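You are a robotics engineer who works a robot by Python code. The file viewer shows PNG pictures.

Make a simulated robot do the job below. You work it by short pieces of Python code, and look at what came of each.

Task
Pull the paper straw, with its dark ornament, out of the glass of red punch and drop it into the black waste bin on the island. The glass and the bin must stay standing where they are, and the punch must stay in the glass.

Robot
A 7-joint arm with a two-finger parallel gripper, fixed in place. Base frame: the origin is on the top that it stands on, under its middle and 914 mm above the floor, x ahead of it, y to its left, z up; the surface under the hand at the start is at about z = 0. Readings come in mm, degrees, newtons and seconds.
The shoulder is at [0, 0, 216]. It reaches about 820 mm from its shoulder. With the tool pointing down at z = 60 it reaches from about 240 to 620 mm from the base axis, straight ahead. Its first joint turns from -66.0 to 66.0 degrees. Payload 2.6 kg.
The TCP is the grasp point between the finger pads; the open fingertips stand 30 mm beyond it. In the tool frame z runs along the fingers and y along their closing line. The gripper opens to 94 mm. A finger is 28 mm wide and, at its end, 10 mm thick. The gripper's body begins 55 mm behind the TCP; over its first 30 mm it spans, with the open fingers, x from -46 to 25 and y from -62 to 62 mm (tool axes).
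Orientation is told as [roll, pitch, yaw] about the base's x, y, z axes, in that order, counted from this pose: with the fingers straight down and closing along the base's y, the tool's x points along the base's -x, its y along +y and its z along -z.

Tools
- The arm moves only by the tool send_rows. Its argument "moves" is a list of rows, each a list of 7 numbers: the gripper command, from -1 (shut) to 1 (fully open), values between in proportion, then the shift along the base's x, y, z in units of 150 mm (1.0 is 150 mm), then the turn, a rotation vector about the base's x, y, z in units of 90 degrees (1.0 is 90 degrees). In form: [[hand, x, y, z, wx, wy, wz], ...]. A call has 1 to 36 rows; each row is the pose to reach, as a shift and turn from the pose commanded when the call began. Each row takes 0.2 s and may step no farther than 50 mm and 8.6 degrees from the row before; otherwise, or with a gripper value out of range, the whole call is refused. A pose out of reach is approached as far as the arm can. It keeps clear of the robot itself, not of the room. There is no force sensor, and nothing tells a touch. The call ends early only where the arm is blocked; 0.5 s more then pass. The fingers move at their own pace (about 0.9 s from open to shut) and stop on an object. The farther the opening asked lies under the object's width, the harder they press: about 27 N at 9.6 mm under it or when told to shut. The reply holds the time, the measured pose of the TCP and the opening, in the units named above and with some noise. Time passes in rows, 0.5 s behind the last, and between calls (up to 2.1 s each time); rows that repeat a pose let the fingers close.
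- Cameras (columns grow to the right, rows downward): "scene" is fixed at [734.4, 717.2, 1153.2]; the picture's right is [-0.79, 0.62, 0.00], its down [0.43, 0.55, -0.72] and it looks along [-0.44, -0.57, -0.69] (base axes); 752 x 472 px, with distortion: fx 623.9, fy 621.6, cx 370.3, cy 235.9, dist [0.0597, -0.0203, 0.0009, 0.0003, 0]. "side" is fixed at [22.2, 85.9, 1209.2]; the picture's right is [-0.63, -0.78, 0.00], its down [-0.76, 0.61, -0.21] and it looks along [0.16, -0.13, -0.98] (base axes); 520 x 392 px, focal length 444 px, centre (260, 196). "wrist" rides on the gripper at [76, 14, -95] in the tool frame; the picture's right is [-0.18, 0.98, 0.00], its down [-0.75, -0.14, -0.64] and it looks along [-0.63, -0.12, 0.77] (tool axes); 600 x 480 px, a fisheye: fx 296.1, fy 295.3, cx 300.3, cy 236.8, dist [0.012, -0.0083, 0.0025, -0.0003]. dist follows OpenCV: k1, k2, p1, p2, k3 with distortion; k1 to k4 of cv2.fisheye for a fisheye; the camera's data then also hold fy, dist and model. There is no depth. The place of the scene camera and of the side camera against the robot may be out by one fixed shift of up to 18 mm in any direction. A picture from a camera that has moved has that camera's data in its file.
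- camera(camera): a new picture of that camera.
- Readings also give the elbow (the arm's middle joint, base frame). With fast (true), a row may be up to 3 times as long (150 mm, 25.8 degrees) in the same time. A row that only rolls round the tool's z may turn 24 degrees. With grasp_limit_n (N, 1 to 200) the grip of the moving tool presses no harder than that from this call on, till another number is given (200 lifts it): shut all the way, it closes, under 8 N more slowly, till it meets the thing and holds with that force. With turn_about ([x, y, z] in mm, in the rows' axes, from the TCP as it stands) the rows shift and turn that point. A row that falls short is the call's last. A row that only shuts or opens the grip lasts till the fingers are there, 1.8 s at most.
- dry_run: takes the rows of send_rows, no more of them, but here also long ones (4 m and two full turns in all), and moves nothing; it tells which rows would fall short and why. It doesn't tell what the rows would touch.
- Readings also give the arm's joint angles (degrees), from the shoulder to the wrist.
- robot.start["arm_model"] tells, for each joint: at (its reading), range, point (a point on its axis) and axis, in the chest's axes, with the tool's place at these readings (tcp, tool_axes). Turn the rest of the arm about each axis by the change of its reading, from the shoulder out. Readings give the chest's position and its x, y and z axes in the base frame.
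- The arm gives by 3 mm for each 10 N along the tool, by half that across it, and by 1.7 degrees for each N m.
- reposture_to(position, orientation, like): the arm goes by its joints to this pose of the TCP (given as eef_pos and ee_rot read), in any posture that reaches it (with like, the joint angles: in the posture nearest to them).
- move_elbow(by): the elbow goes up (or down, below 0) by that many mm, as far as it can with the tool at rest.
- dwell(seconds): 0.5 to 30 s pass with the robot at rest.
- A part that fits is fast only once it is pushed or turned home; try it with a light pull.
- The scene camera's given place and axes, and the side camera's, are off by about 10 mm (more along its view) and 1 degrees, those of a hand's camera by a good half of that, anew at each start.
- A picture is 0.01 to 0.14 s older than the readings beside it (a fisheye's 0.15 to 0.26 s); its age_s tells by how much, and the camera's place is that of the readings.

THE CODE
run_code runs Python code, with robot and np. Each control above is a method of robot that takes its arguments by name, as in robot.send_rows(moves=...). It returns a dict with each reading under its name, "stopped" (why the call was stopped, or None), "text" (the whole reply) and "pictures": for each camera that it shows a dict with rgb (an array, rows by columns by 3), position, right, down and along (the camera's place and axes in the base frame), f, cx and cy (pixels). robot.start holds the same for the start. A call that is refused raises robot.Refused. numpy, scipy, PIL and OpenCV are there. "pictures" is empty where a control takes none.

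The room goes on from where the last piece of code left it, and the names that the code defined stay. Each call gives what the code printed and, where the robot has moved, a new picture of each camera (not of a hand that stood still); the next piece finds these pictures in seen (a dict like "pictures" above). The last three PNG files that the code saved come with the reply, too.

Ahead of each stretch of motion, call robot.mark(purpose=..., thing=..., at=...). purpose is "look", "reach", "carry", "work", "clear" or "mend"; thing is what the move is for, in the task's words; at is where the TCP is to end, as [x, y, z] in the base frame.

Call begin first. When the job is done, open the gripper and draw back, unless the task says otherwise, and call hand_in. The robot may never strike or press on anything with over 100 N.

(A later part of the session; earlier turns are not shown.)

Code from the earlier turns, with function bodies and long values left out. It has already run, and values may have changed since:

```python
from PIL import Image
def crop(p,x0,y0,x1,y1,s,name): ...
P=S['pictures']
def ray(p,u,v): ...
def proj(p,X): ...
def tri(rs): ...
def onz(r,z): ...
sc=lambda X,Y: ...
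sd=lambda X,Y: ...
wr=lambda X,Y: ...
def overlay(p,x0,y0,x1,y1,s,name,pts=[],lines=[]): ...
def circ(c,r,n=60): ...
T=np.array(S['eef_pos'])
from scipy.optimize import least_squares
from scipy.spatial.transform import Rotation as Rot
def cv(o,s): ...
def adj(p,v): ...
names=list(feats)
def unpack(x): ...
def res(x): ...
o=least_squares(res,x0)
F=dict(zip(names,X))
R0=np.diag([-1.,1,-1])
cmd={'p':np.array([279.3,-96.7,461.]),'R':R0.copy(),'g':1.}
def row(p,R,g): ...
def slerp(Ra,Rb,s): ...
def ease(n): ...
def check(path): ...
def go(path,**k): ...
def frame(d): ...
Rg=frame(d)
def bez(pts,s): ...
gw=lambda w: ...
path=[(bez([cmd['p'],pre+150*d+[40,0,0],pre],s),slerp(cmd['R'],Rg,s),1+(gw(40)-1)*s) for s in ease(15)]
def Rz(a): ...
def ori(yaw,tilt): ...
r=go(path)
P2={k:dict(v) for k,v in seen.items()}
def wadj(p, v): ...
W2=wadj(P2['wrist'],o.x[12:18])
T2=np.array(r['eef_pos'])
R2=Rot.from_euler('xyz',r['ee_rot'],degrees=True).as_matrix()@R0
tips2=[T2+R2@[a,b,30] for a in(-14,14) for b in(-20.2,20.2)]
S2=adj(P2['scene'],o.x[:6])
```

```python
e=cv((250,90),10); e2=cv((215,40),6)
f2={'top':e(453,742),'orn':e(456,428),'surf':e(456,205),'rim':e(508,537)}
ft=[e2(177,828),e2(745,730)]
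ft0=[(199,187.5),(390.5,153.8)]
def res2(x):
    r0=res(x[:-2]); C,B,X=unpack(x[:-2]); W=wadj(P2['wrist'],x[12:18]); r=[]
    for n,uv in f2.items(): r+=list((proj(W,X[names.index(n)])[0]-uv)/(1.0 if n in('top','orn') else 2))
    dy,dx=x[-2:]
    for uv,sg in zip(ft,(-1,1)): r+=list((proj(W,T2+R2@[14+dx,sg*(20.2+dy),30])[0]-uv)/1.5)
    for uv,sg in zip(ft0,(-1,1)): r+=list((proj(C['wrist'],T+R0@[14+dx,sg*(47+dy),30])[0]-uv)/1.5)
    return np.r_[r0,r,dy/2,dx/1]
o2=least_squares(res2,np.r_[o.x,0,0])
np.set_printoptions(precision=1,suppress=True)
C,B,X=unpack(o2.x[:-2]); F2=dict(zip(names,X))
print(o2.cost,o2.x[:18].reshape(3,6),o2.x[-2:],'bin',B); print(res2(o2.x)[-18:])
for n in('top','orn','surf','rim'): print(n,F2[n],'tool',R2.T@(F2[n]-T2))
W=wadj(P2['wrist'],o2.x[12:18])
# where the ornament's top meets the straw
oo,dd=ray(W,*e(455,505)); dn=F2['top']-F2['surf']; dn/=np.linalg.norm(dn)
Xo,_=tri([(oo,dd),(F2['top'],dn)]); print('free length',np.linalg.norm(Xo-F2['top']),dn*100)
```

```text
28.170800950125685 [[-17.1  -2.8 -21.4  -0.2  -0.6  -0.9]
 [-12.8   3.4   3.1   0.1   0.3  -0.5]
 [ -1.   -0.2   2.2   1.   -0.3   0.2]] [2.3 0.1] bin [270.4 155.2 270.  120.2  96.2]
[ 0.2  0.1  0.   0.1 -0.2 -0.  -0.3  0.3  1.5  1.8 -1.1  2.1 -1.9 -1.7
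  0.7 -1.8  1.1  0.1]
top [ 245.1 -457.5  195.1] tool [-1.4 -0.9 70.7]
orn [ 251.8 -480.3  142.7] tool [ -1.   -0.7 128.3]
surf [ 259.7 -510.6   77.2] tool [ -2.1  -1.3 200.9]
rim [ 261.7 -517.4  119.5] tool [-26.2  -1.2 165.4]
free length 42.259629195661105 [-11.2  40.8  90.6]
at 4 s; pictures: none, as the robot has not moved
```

```python
G=F2['top']-2*dn
robot.mark(purpose='reach',thing='paper straw',at=[float(a) for a in G])
p0=cmd['p'].copy()
path=[(p0+(G-p0)*s,Rg,gw(40)+(gw(26)-gw(40))*s) for s in ease(6)]+[(G,Rg,gw(26)),(G,Rg,-1)]
r=go(path,grasp_limit_n=10)
```

```text
time_s: 7.6
eef_pos: [246.1, -458.9, 193.0]
ee_rot: [0.2, -24.8, -74.5]
grip_width: 5.9
joint angles: [42.3, 24.9, -22.5, 93.3, -5.8, 45.5, -2.2]
elbow: [105.3, -112.2, 485.2]
joints allow a turn about the tool's z of: [240.0, -180.0]
chest position: [1.2, 0.7, 216.9]
chest axes: [[1.0, 0.0, 0.0], [0.0, 1.0, 0.0], [0.0, 0.0, 1.0]]
at 8 s; pictures: scene, wrist, side
```

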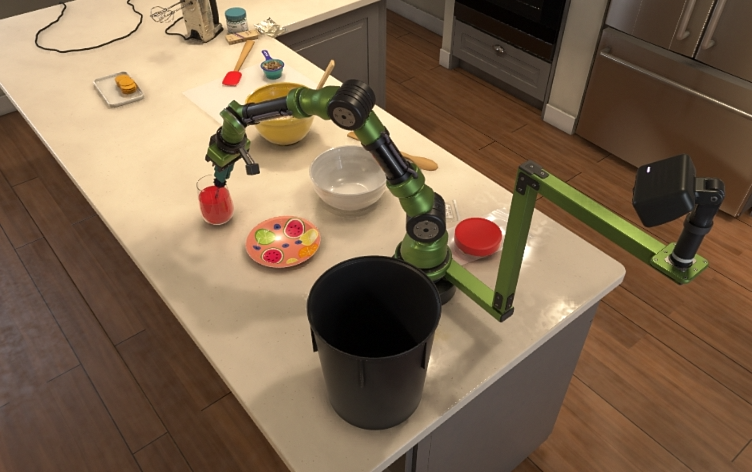

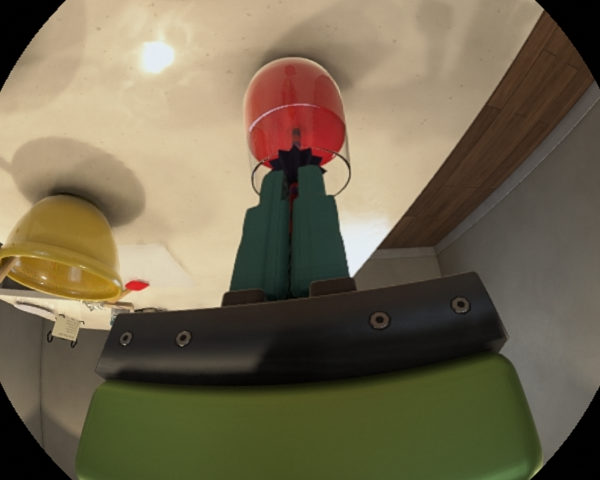

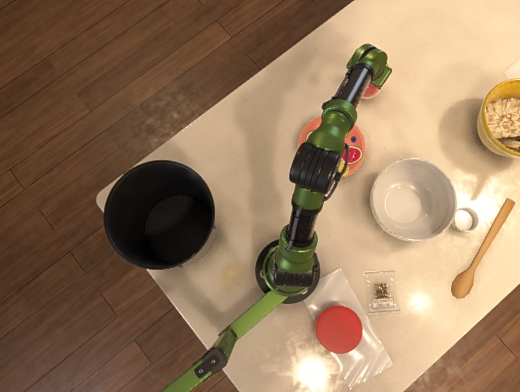

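```python
L=G+np.array([-8,29,155.])
robot.mark(purpose='work',thing='paper straw, pulled out of the glass',at=[float(a) for a in L])
path=[(G+(L-G)*s,Rg,-1) for s in ease(11)]
r=go(path)
pp=r['pictures']
crop(pp['scene'],175,85,285,235,6,'a.png'); crop(pp['wrist'],235,40,365,230,5,'b.png')
```

```text
time_s: 10.2
eef_pos: [237.1, -429.4, 348.2]
ee_rot: [0.2, -24.8, -74.5]
grip_width: 6.0
joint angles: [38.2, 14.4, -25.7, 78.4, -20.0, 75.6, -8.9]
elbow: [74.7, -68.3, 512.0]
joints allow a turn about the tool's z of: [270.0, -170.0]
chest position: [1.2, 0.7, 216.9]
chest axes: [[1.0, 0.0, 0.0], [0.0, 1.0, 0.0], [0.0, 0.0, 1.0]]
Traceback (most recent call last):
  File "code12", line 7, in <module>
    crop(pp['scene'],175,85,285,235,6,'a.png'); crop(pp['wrist'],235,40,365,230,5,'b.png')
         ~~^^^^^^^^^
KeyError: 'scene'
at 10 s; pictures: scene, wrist, side
```

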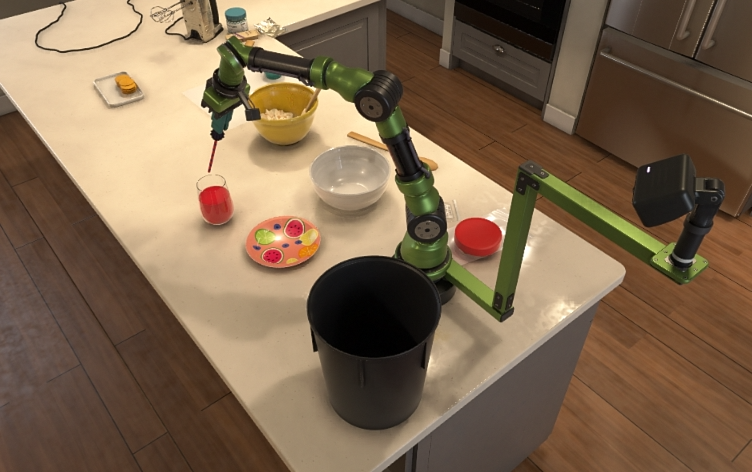

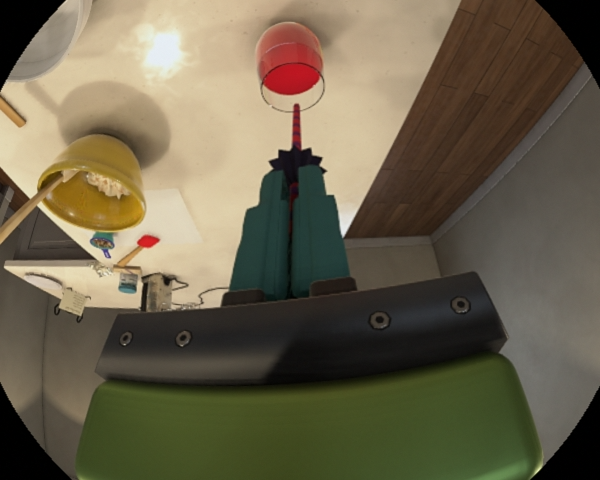

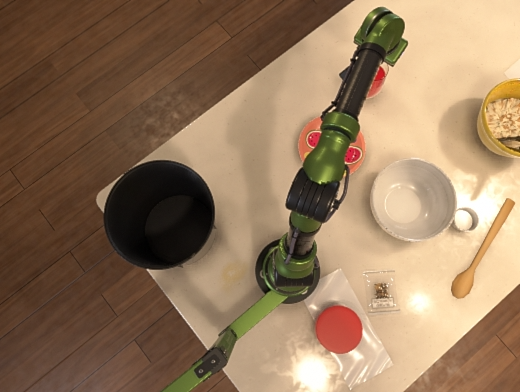

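```python
P3={k:dict(v) for k,v in seen.items()}
T3=np.array(r['eef_pos']); R3=Rot.from_euler('xyz',r['ee_rot'],degrees=True).as_matrix()@R0
tip,err=tri([ray(adj(P3['scene'],o2.x[:6]),208.7,171.5),ray(wadj(P3['wrist'],o2.x[12:18]),296.5,105)])
print(tip,err,R3.T@(tip-T3))
from scipy.interpolate import CubicSpline, PchipInterpolator
Ls=205
tip0=cmd['p']+Ls*Rg[:,2]
way=np.array([[*tip0,-74.546,24.911],[300,-400,240,-60,26],[335,-200,305,-38,28],[335,-20,318,-15,28],[300,105,305,3,25],[278,155,220,12,14],[274,157,90,15,4]],float)
tt=np.r_[0,np.cumsum(np.linalg.norm(np.diff(way[:,:3],axis=0),axis=1))]; tt/=tt[-1]
sp=CubicSpline(tt,way,bc_type='natural')
N=30
t=np.linspace(0,1,N+1); v=np.minimum(1,np.minimum(t/.2,(1-t)/.25)); v=v*v*(3-2*v); s=np.r_[0,np.cumsum((v[1:]+v[:-1])/2)]; s/=s[-1]
path=[]
for si in s[1:]:
    q=sp(si); R=ori(q[3],q[4]); path.append((q[:3]-Ls*R[:,2],R,-1))
    print(q,path[-1][0],'r_bin %.0f'%np.linalg.norm(q[:2]-B[:2]))
print(check(path)); print(robot.dry_run(moves=[row(*q) for q in path])['text'])
```

```text
[ 261.7 -513.4  159.3] [0.2, 0.2] [ -0.3   0.6 208.2]
[ 260.8 -511.4  163.2  -74.4   24.9] [ 237.6 -428.3  349.1] r_bin 667
[ 262.7 -506.6  166.9  -73.7   25. ] [ 238.5 -423.5  352.8] r_bin 662
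[ 267.1 -495.4  175.5  -72.2   25.1] [ 240.6 -412.7  361.2] r_bin 651
[ 274.1 -477.   189.3  -69.8   25.2] [ 243.9 -395.1  374.7] r_bin 632
[ 283.4 -452.   207.3  -66.5   25.5] [ 248.2 -371.2  392.4] r_bin 607
[ 293.4 -422.1  227.   -62.7   25.8] [ 252.5 -343.   411.6] r_bin 578
[ 302.8 -389.6  245.6  -58.8   26.1] [ 256.1 -312.4  429.6] r_bin 546
[ 311.1 -355.4  261.9  -54.9   26.5] [ 258.4 -280.4  445.3] r_bin 512
[ 318.2 -319.8  275.8  -51.1   27. ] [ 259.8 -247.4  458.5] r_bin 477
[ 324.3 -283.1  287.5  -47.2   27.4] [ 260.2 -213.9  469.5] r_bin 442
[ 329.6 -245.7  296.8  -43.1   27.7] [ 260.  -180.5  478.3] r_bin 405
[ 334.1 -207.9  303.8  -38.9   28. ] [ 259.3 -147.5  484.9] r_bin 369
[ 338.  -170.1  308.6  -34.5   28.1] [ 258.4 -115.5  489.5] r_bin 332
[ 340.6 -132.2  311.7  -29.8   28.1] [256.9 -84.2 492.5] r_bin 296
[341.3 -93.9 313.8 -24.9  28. ] [253.9 -53.4 494.8] r_bin 259
[339.4 -55.1 315.8 -19.8  28. ] [248.9 -22.5 496.8] r_bin 221
[334.2 -15.3 318.4 -14.4  28. ] [240.9   8.5 499.3] r_bin 182
[325.5  24.8 321.   -8.8  28. ] [230.3  39.5 502. ] r_bin 142
[314.5  63.1 319.7  -3.3  27.4] [220.2  68.6 501.7] r_bin 102
[303.   97.1 309.7   1.8  25.7] [214.   94.4 494.4] r_bin 67
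[292.3 124.3 286.9   6.2  22.4] [214.8 116.  476.5] r_bin 38
[283.5 144.  253.5   9.7  17.9] [221.4 133.4 448.6] r_bin 17
[277.5 156.  215.6  12.2  13.5] [230.6 145.8 414.9] r_bin 7
[274.5 160.9 179.2  13.7  10.2] [239.3 152.3 381. ] r_bin 7
[273.5 161.3 147.6  14.4   7.7] [246.8 154.4 350.8] r_bin 7
[273.5 159.9 122.8  14.7   6.1] [252.6 154.4 326.6] r_bin 6
[273.7 158.4 105.4  14.9   5. ] [256.6 153.9 309.6] r_bin 5
[273.9 157.5  95.2  15.    4.3] [259.  153.5 299.7] r_bin 4
[274.  157.1  90.9  15.    4.1] [260.  153.3 295.4] r_bin 4
[274. 157.  90.  15.   4.] [260.2 153.3 294.5] r_bin 4
[np.float64(37.07107465686238), np.float64(5.679154734760408)]
every row is in reach
at 10 s; pictures: scene, wrist, side
```

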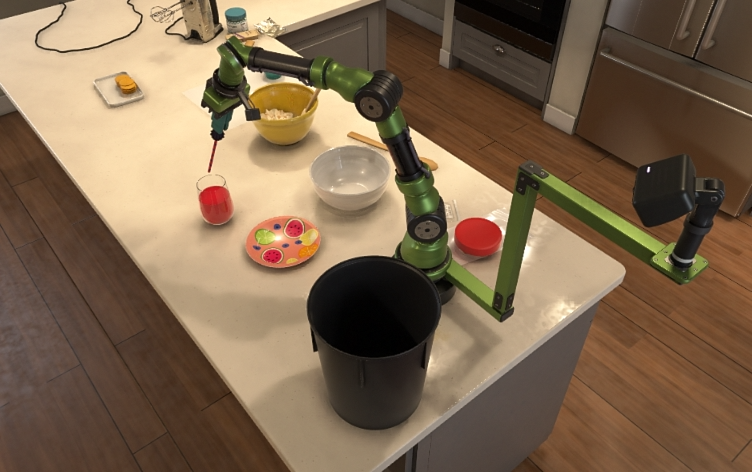

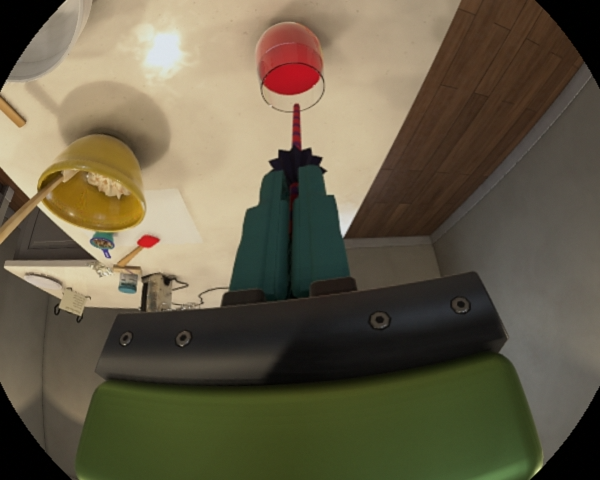

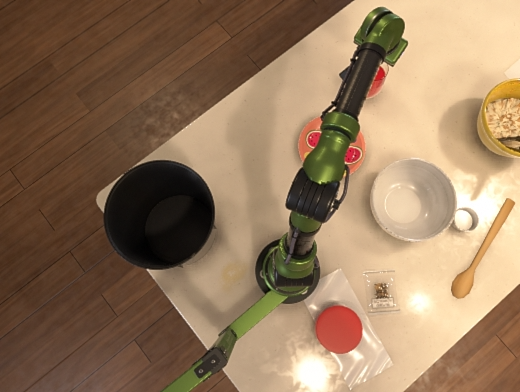

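```python
robot.mark(purpose='carry',thing='paper straw, to the black waste bin',at=[float(a) for a in path[-1][0]])
r=go(path)
```

```text
time_s: 16.6
eef_pos: [260.2, 152.2, 292.7]
ee_rot: [0.2, -4.3, 14.9]
grip_width: 6.0
joint angles: [0.6, -10.6, 27.6, 110.4, -22.0, 89.1, -15.3]
elbow: [-34.5, 11.5, 523.5]
joints allow a turn about the tool's z of: [220.0, -160.0]
chest position: [1.2, 0.7, 216.9]
chest axes: [[1.0, 0.0, 0.0], [0.0, 1.0, 0.0], [0.0, 0.0, 1.0]]
at 17 s; pictures: scene, wrist, side
```

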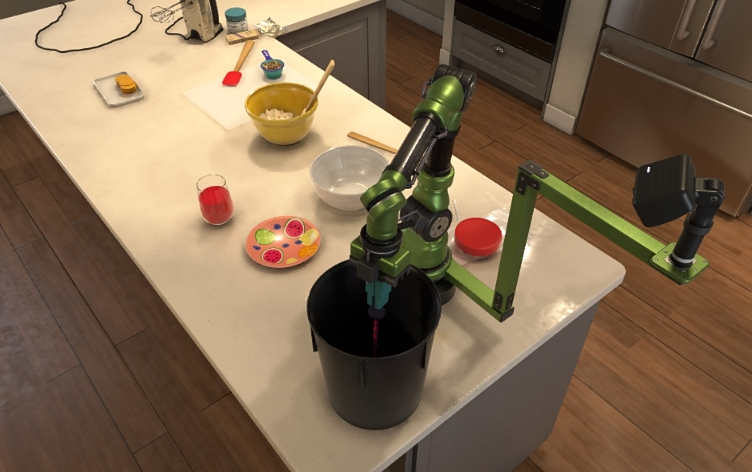

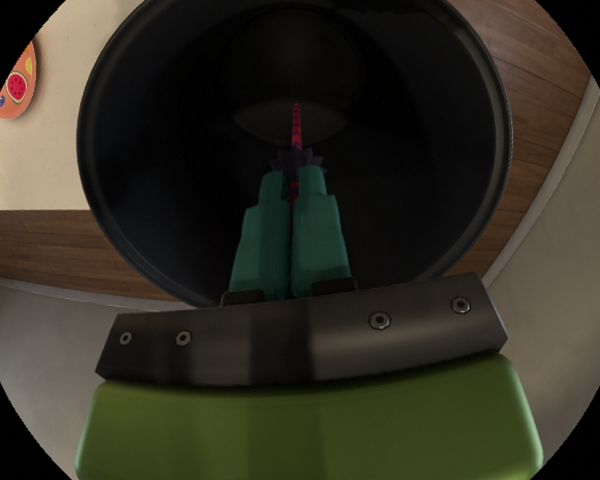

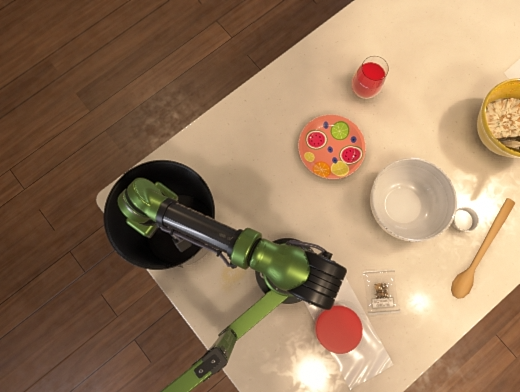

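```python
p0=cmd['p'].copy(); Rc=cmd['R'].copy(); E=p0+np.array([0,-10,135.])
robot.mark(purpose='clear',thing='paper straw, dropped in the black waste bin',at=[float(a) for a in E])
path=[(p0,Rc,gw(50))]+[(p0+(E-p0)*s,Rc,1) for s in ease(7)]
print(robot.dry_run(moves=[row(*q) for q in path])['text'])
r=go(path)
```

```text
every row is in reach
time_s: 19.3
eef_pos: [259.2, 143.4, 429.7]
ee_rot: [-0.2, -4.0, 15.0]
grip_width: 93.5
joint angles: [0.5, -8.2, 25.3, 83.3, -40.9, 124.7, -33.3]
elbow: [-18.3, 12.3, 525.9]
joints allow a turn about the tool's z of: [230.0, -140.0]
chest position: [1.2, 0.7, 216.9]
chest axes: [[1.0, 0.0, 0.0], [0.0, 1.0, 0.0], [0.0, 0.0, 1.0]]
at 19 s; pictures: scene, wrist, side
```

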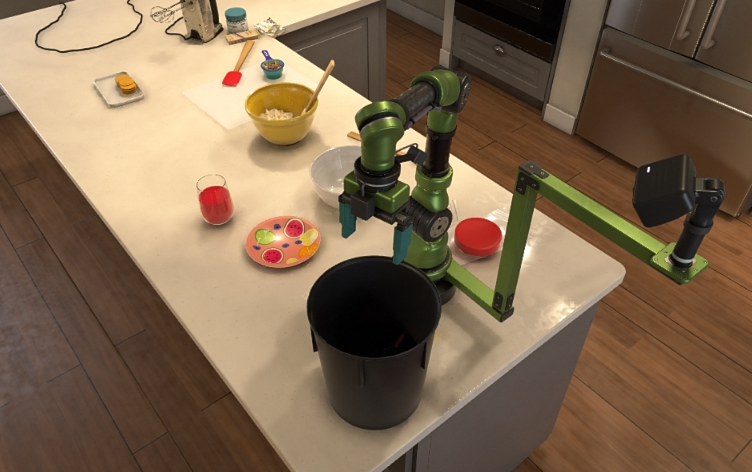

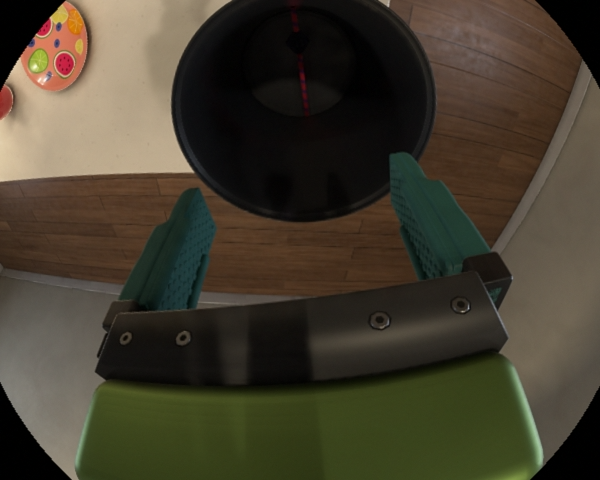

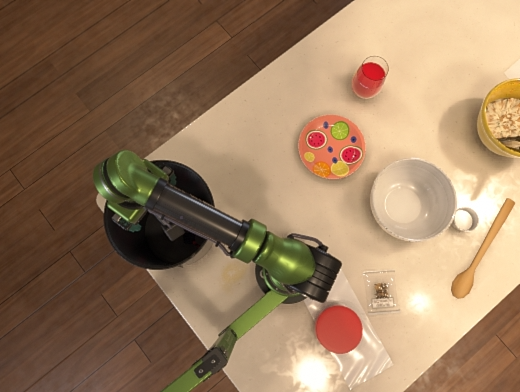

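```python
w=seen['wrist']['rgb'][0:160,220:390].astype(float)/255
Image.fromarray((np.clip(w*2.5,0,1)**.7*255).astype(np.uint8)).resize((850,800),Image.BICUBIC).save('a.png')
def pair(c,x0,y0,x1,y1,s,n):
    a=np.hstack([P[c]['rgb'][y0:y1,x0:x1],seen[c]['rgb'][y0:y1,x0:x1]])
    Image.fromarray(a).resize((a.shape[1]*s,a.shape[0]*s),Image.BICUBIC).save(n)
pair('scene',180,155,260,240,7,'b.png'); pair('scene',230,200,460,440,3,'c.png')
```

```text
at 19 s; pictures: a.png, b.png, c.png
```

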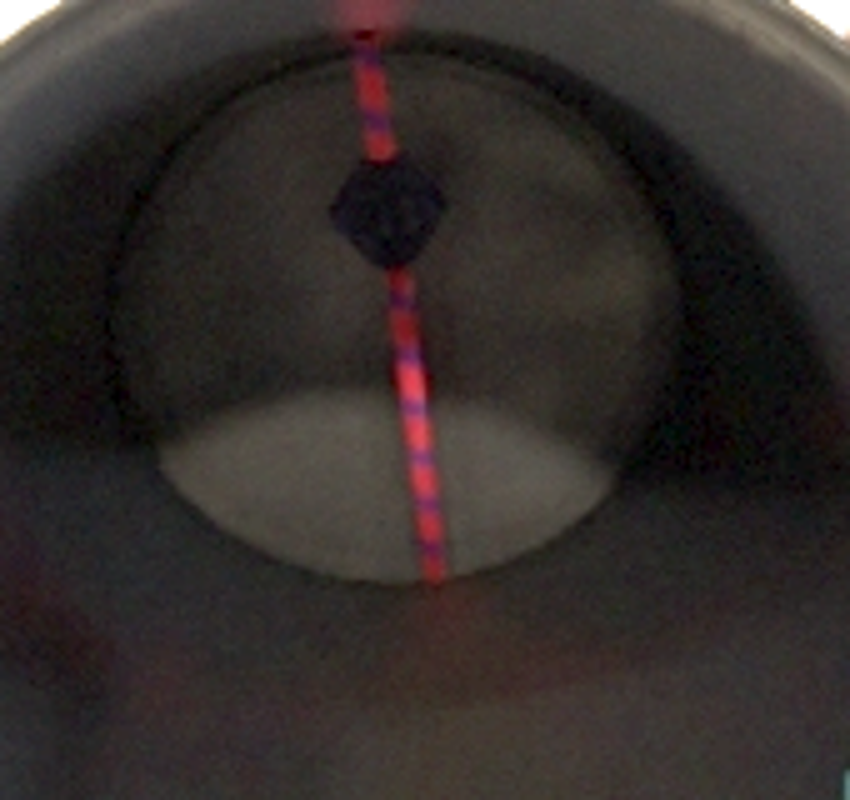

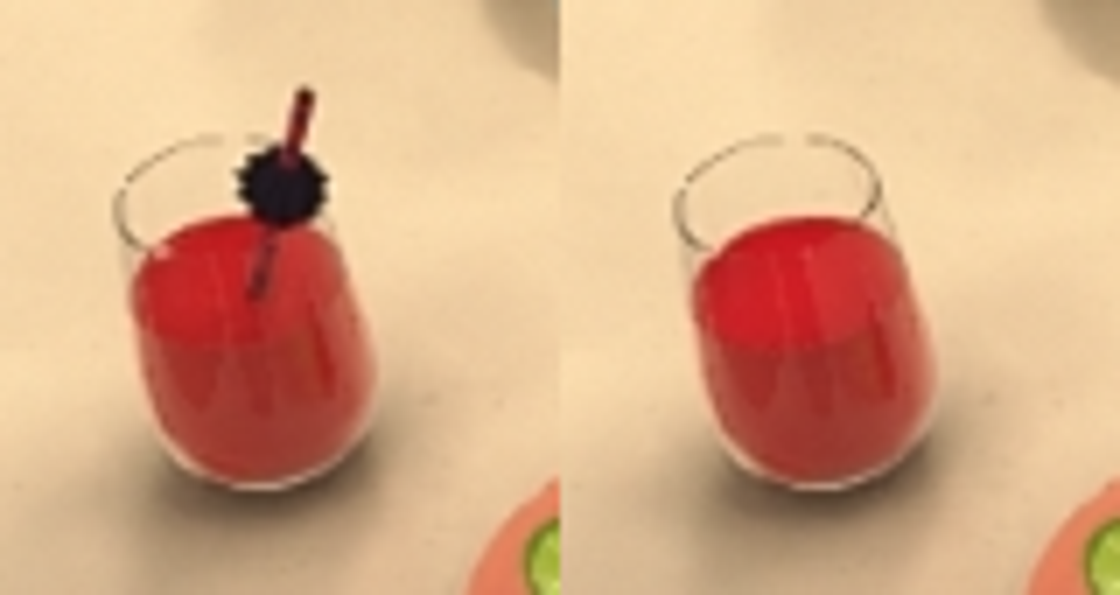

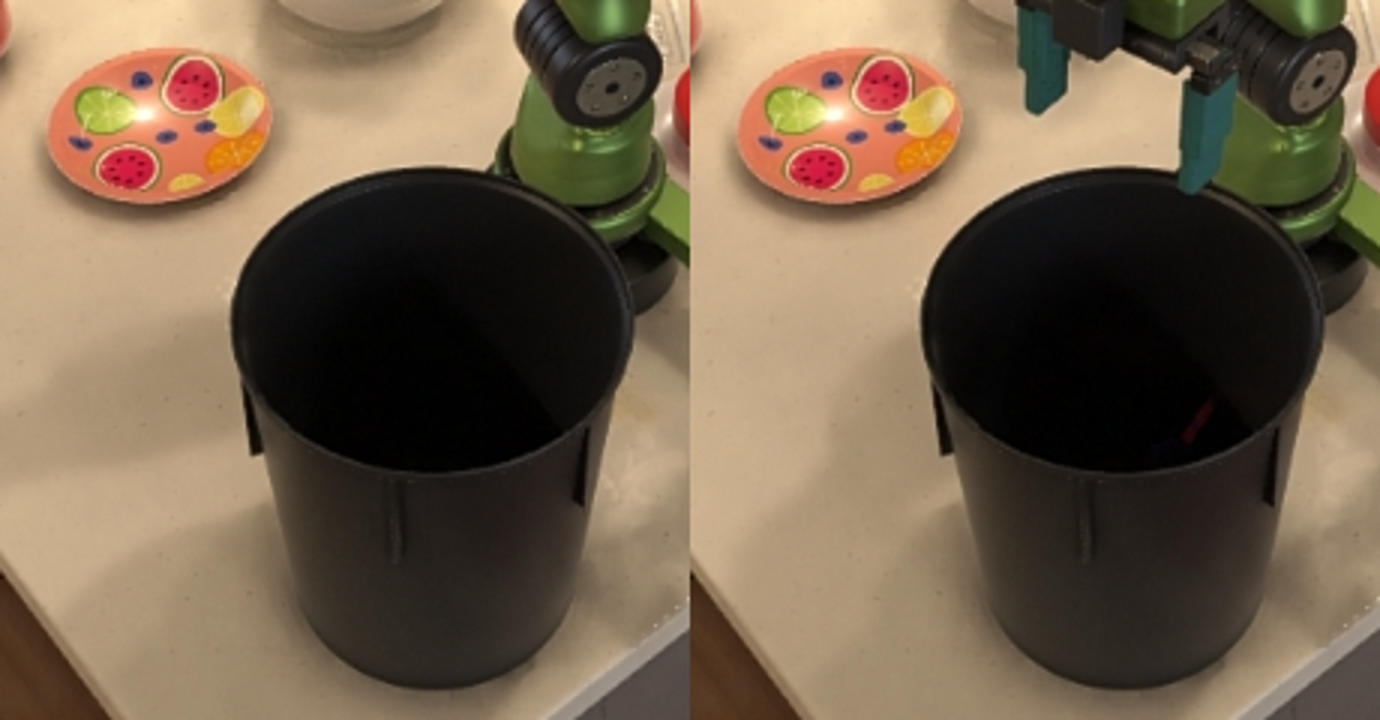

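Request:
hand_in()

```text
Handed in.
```

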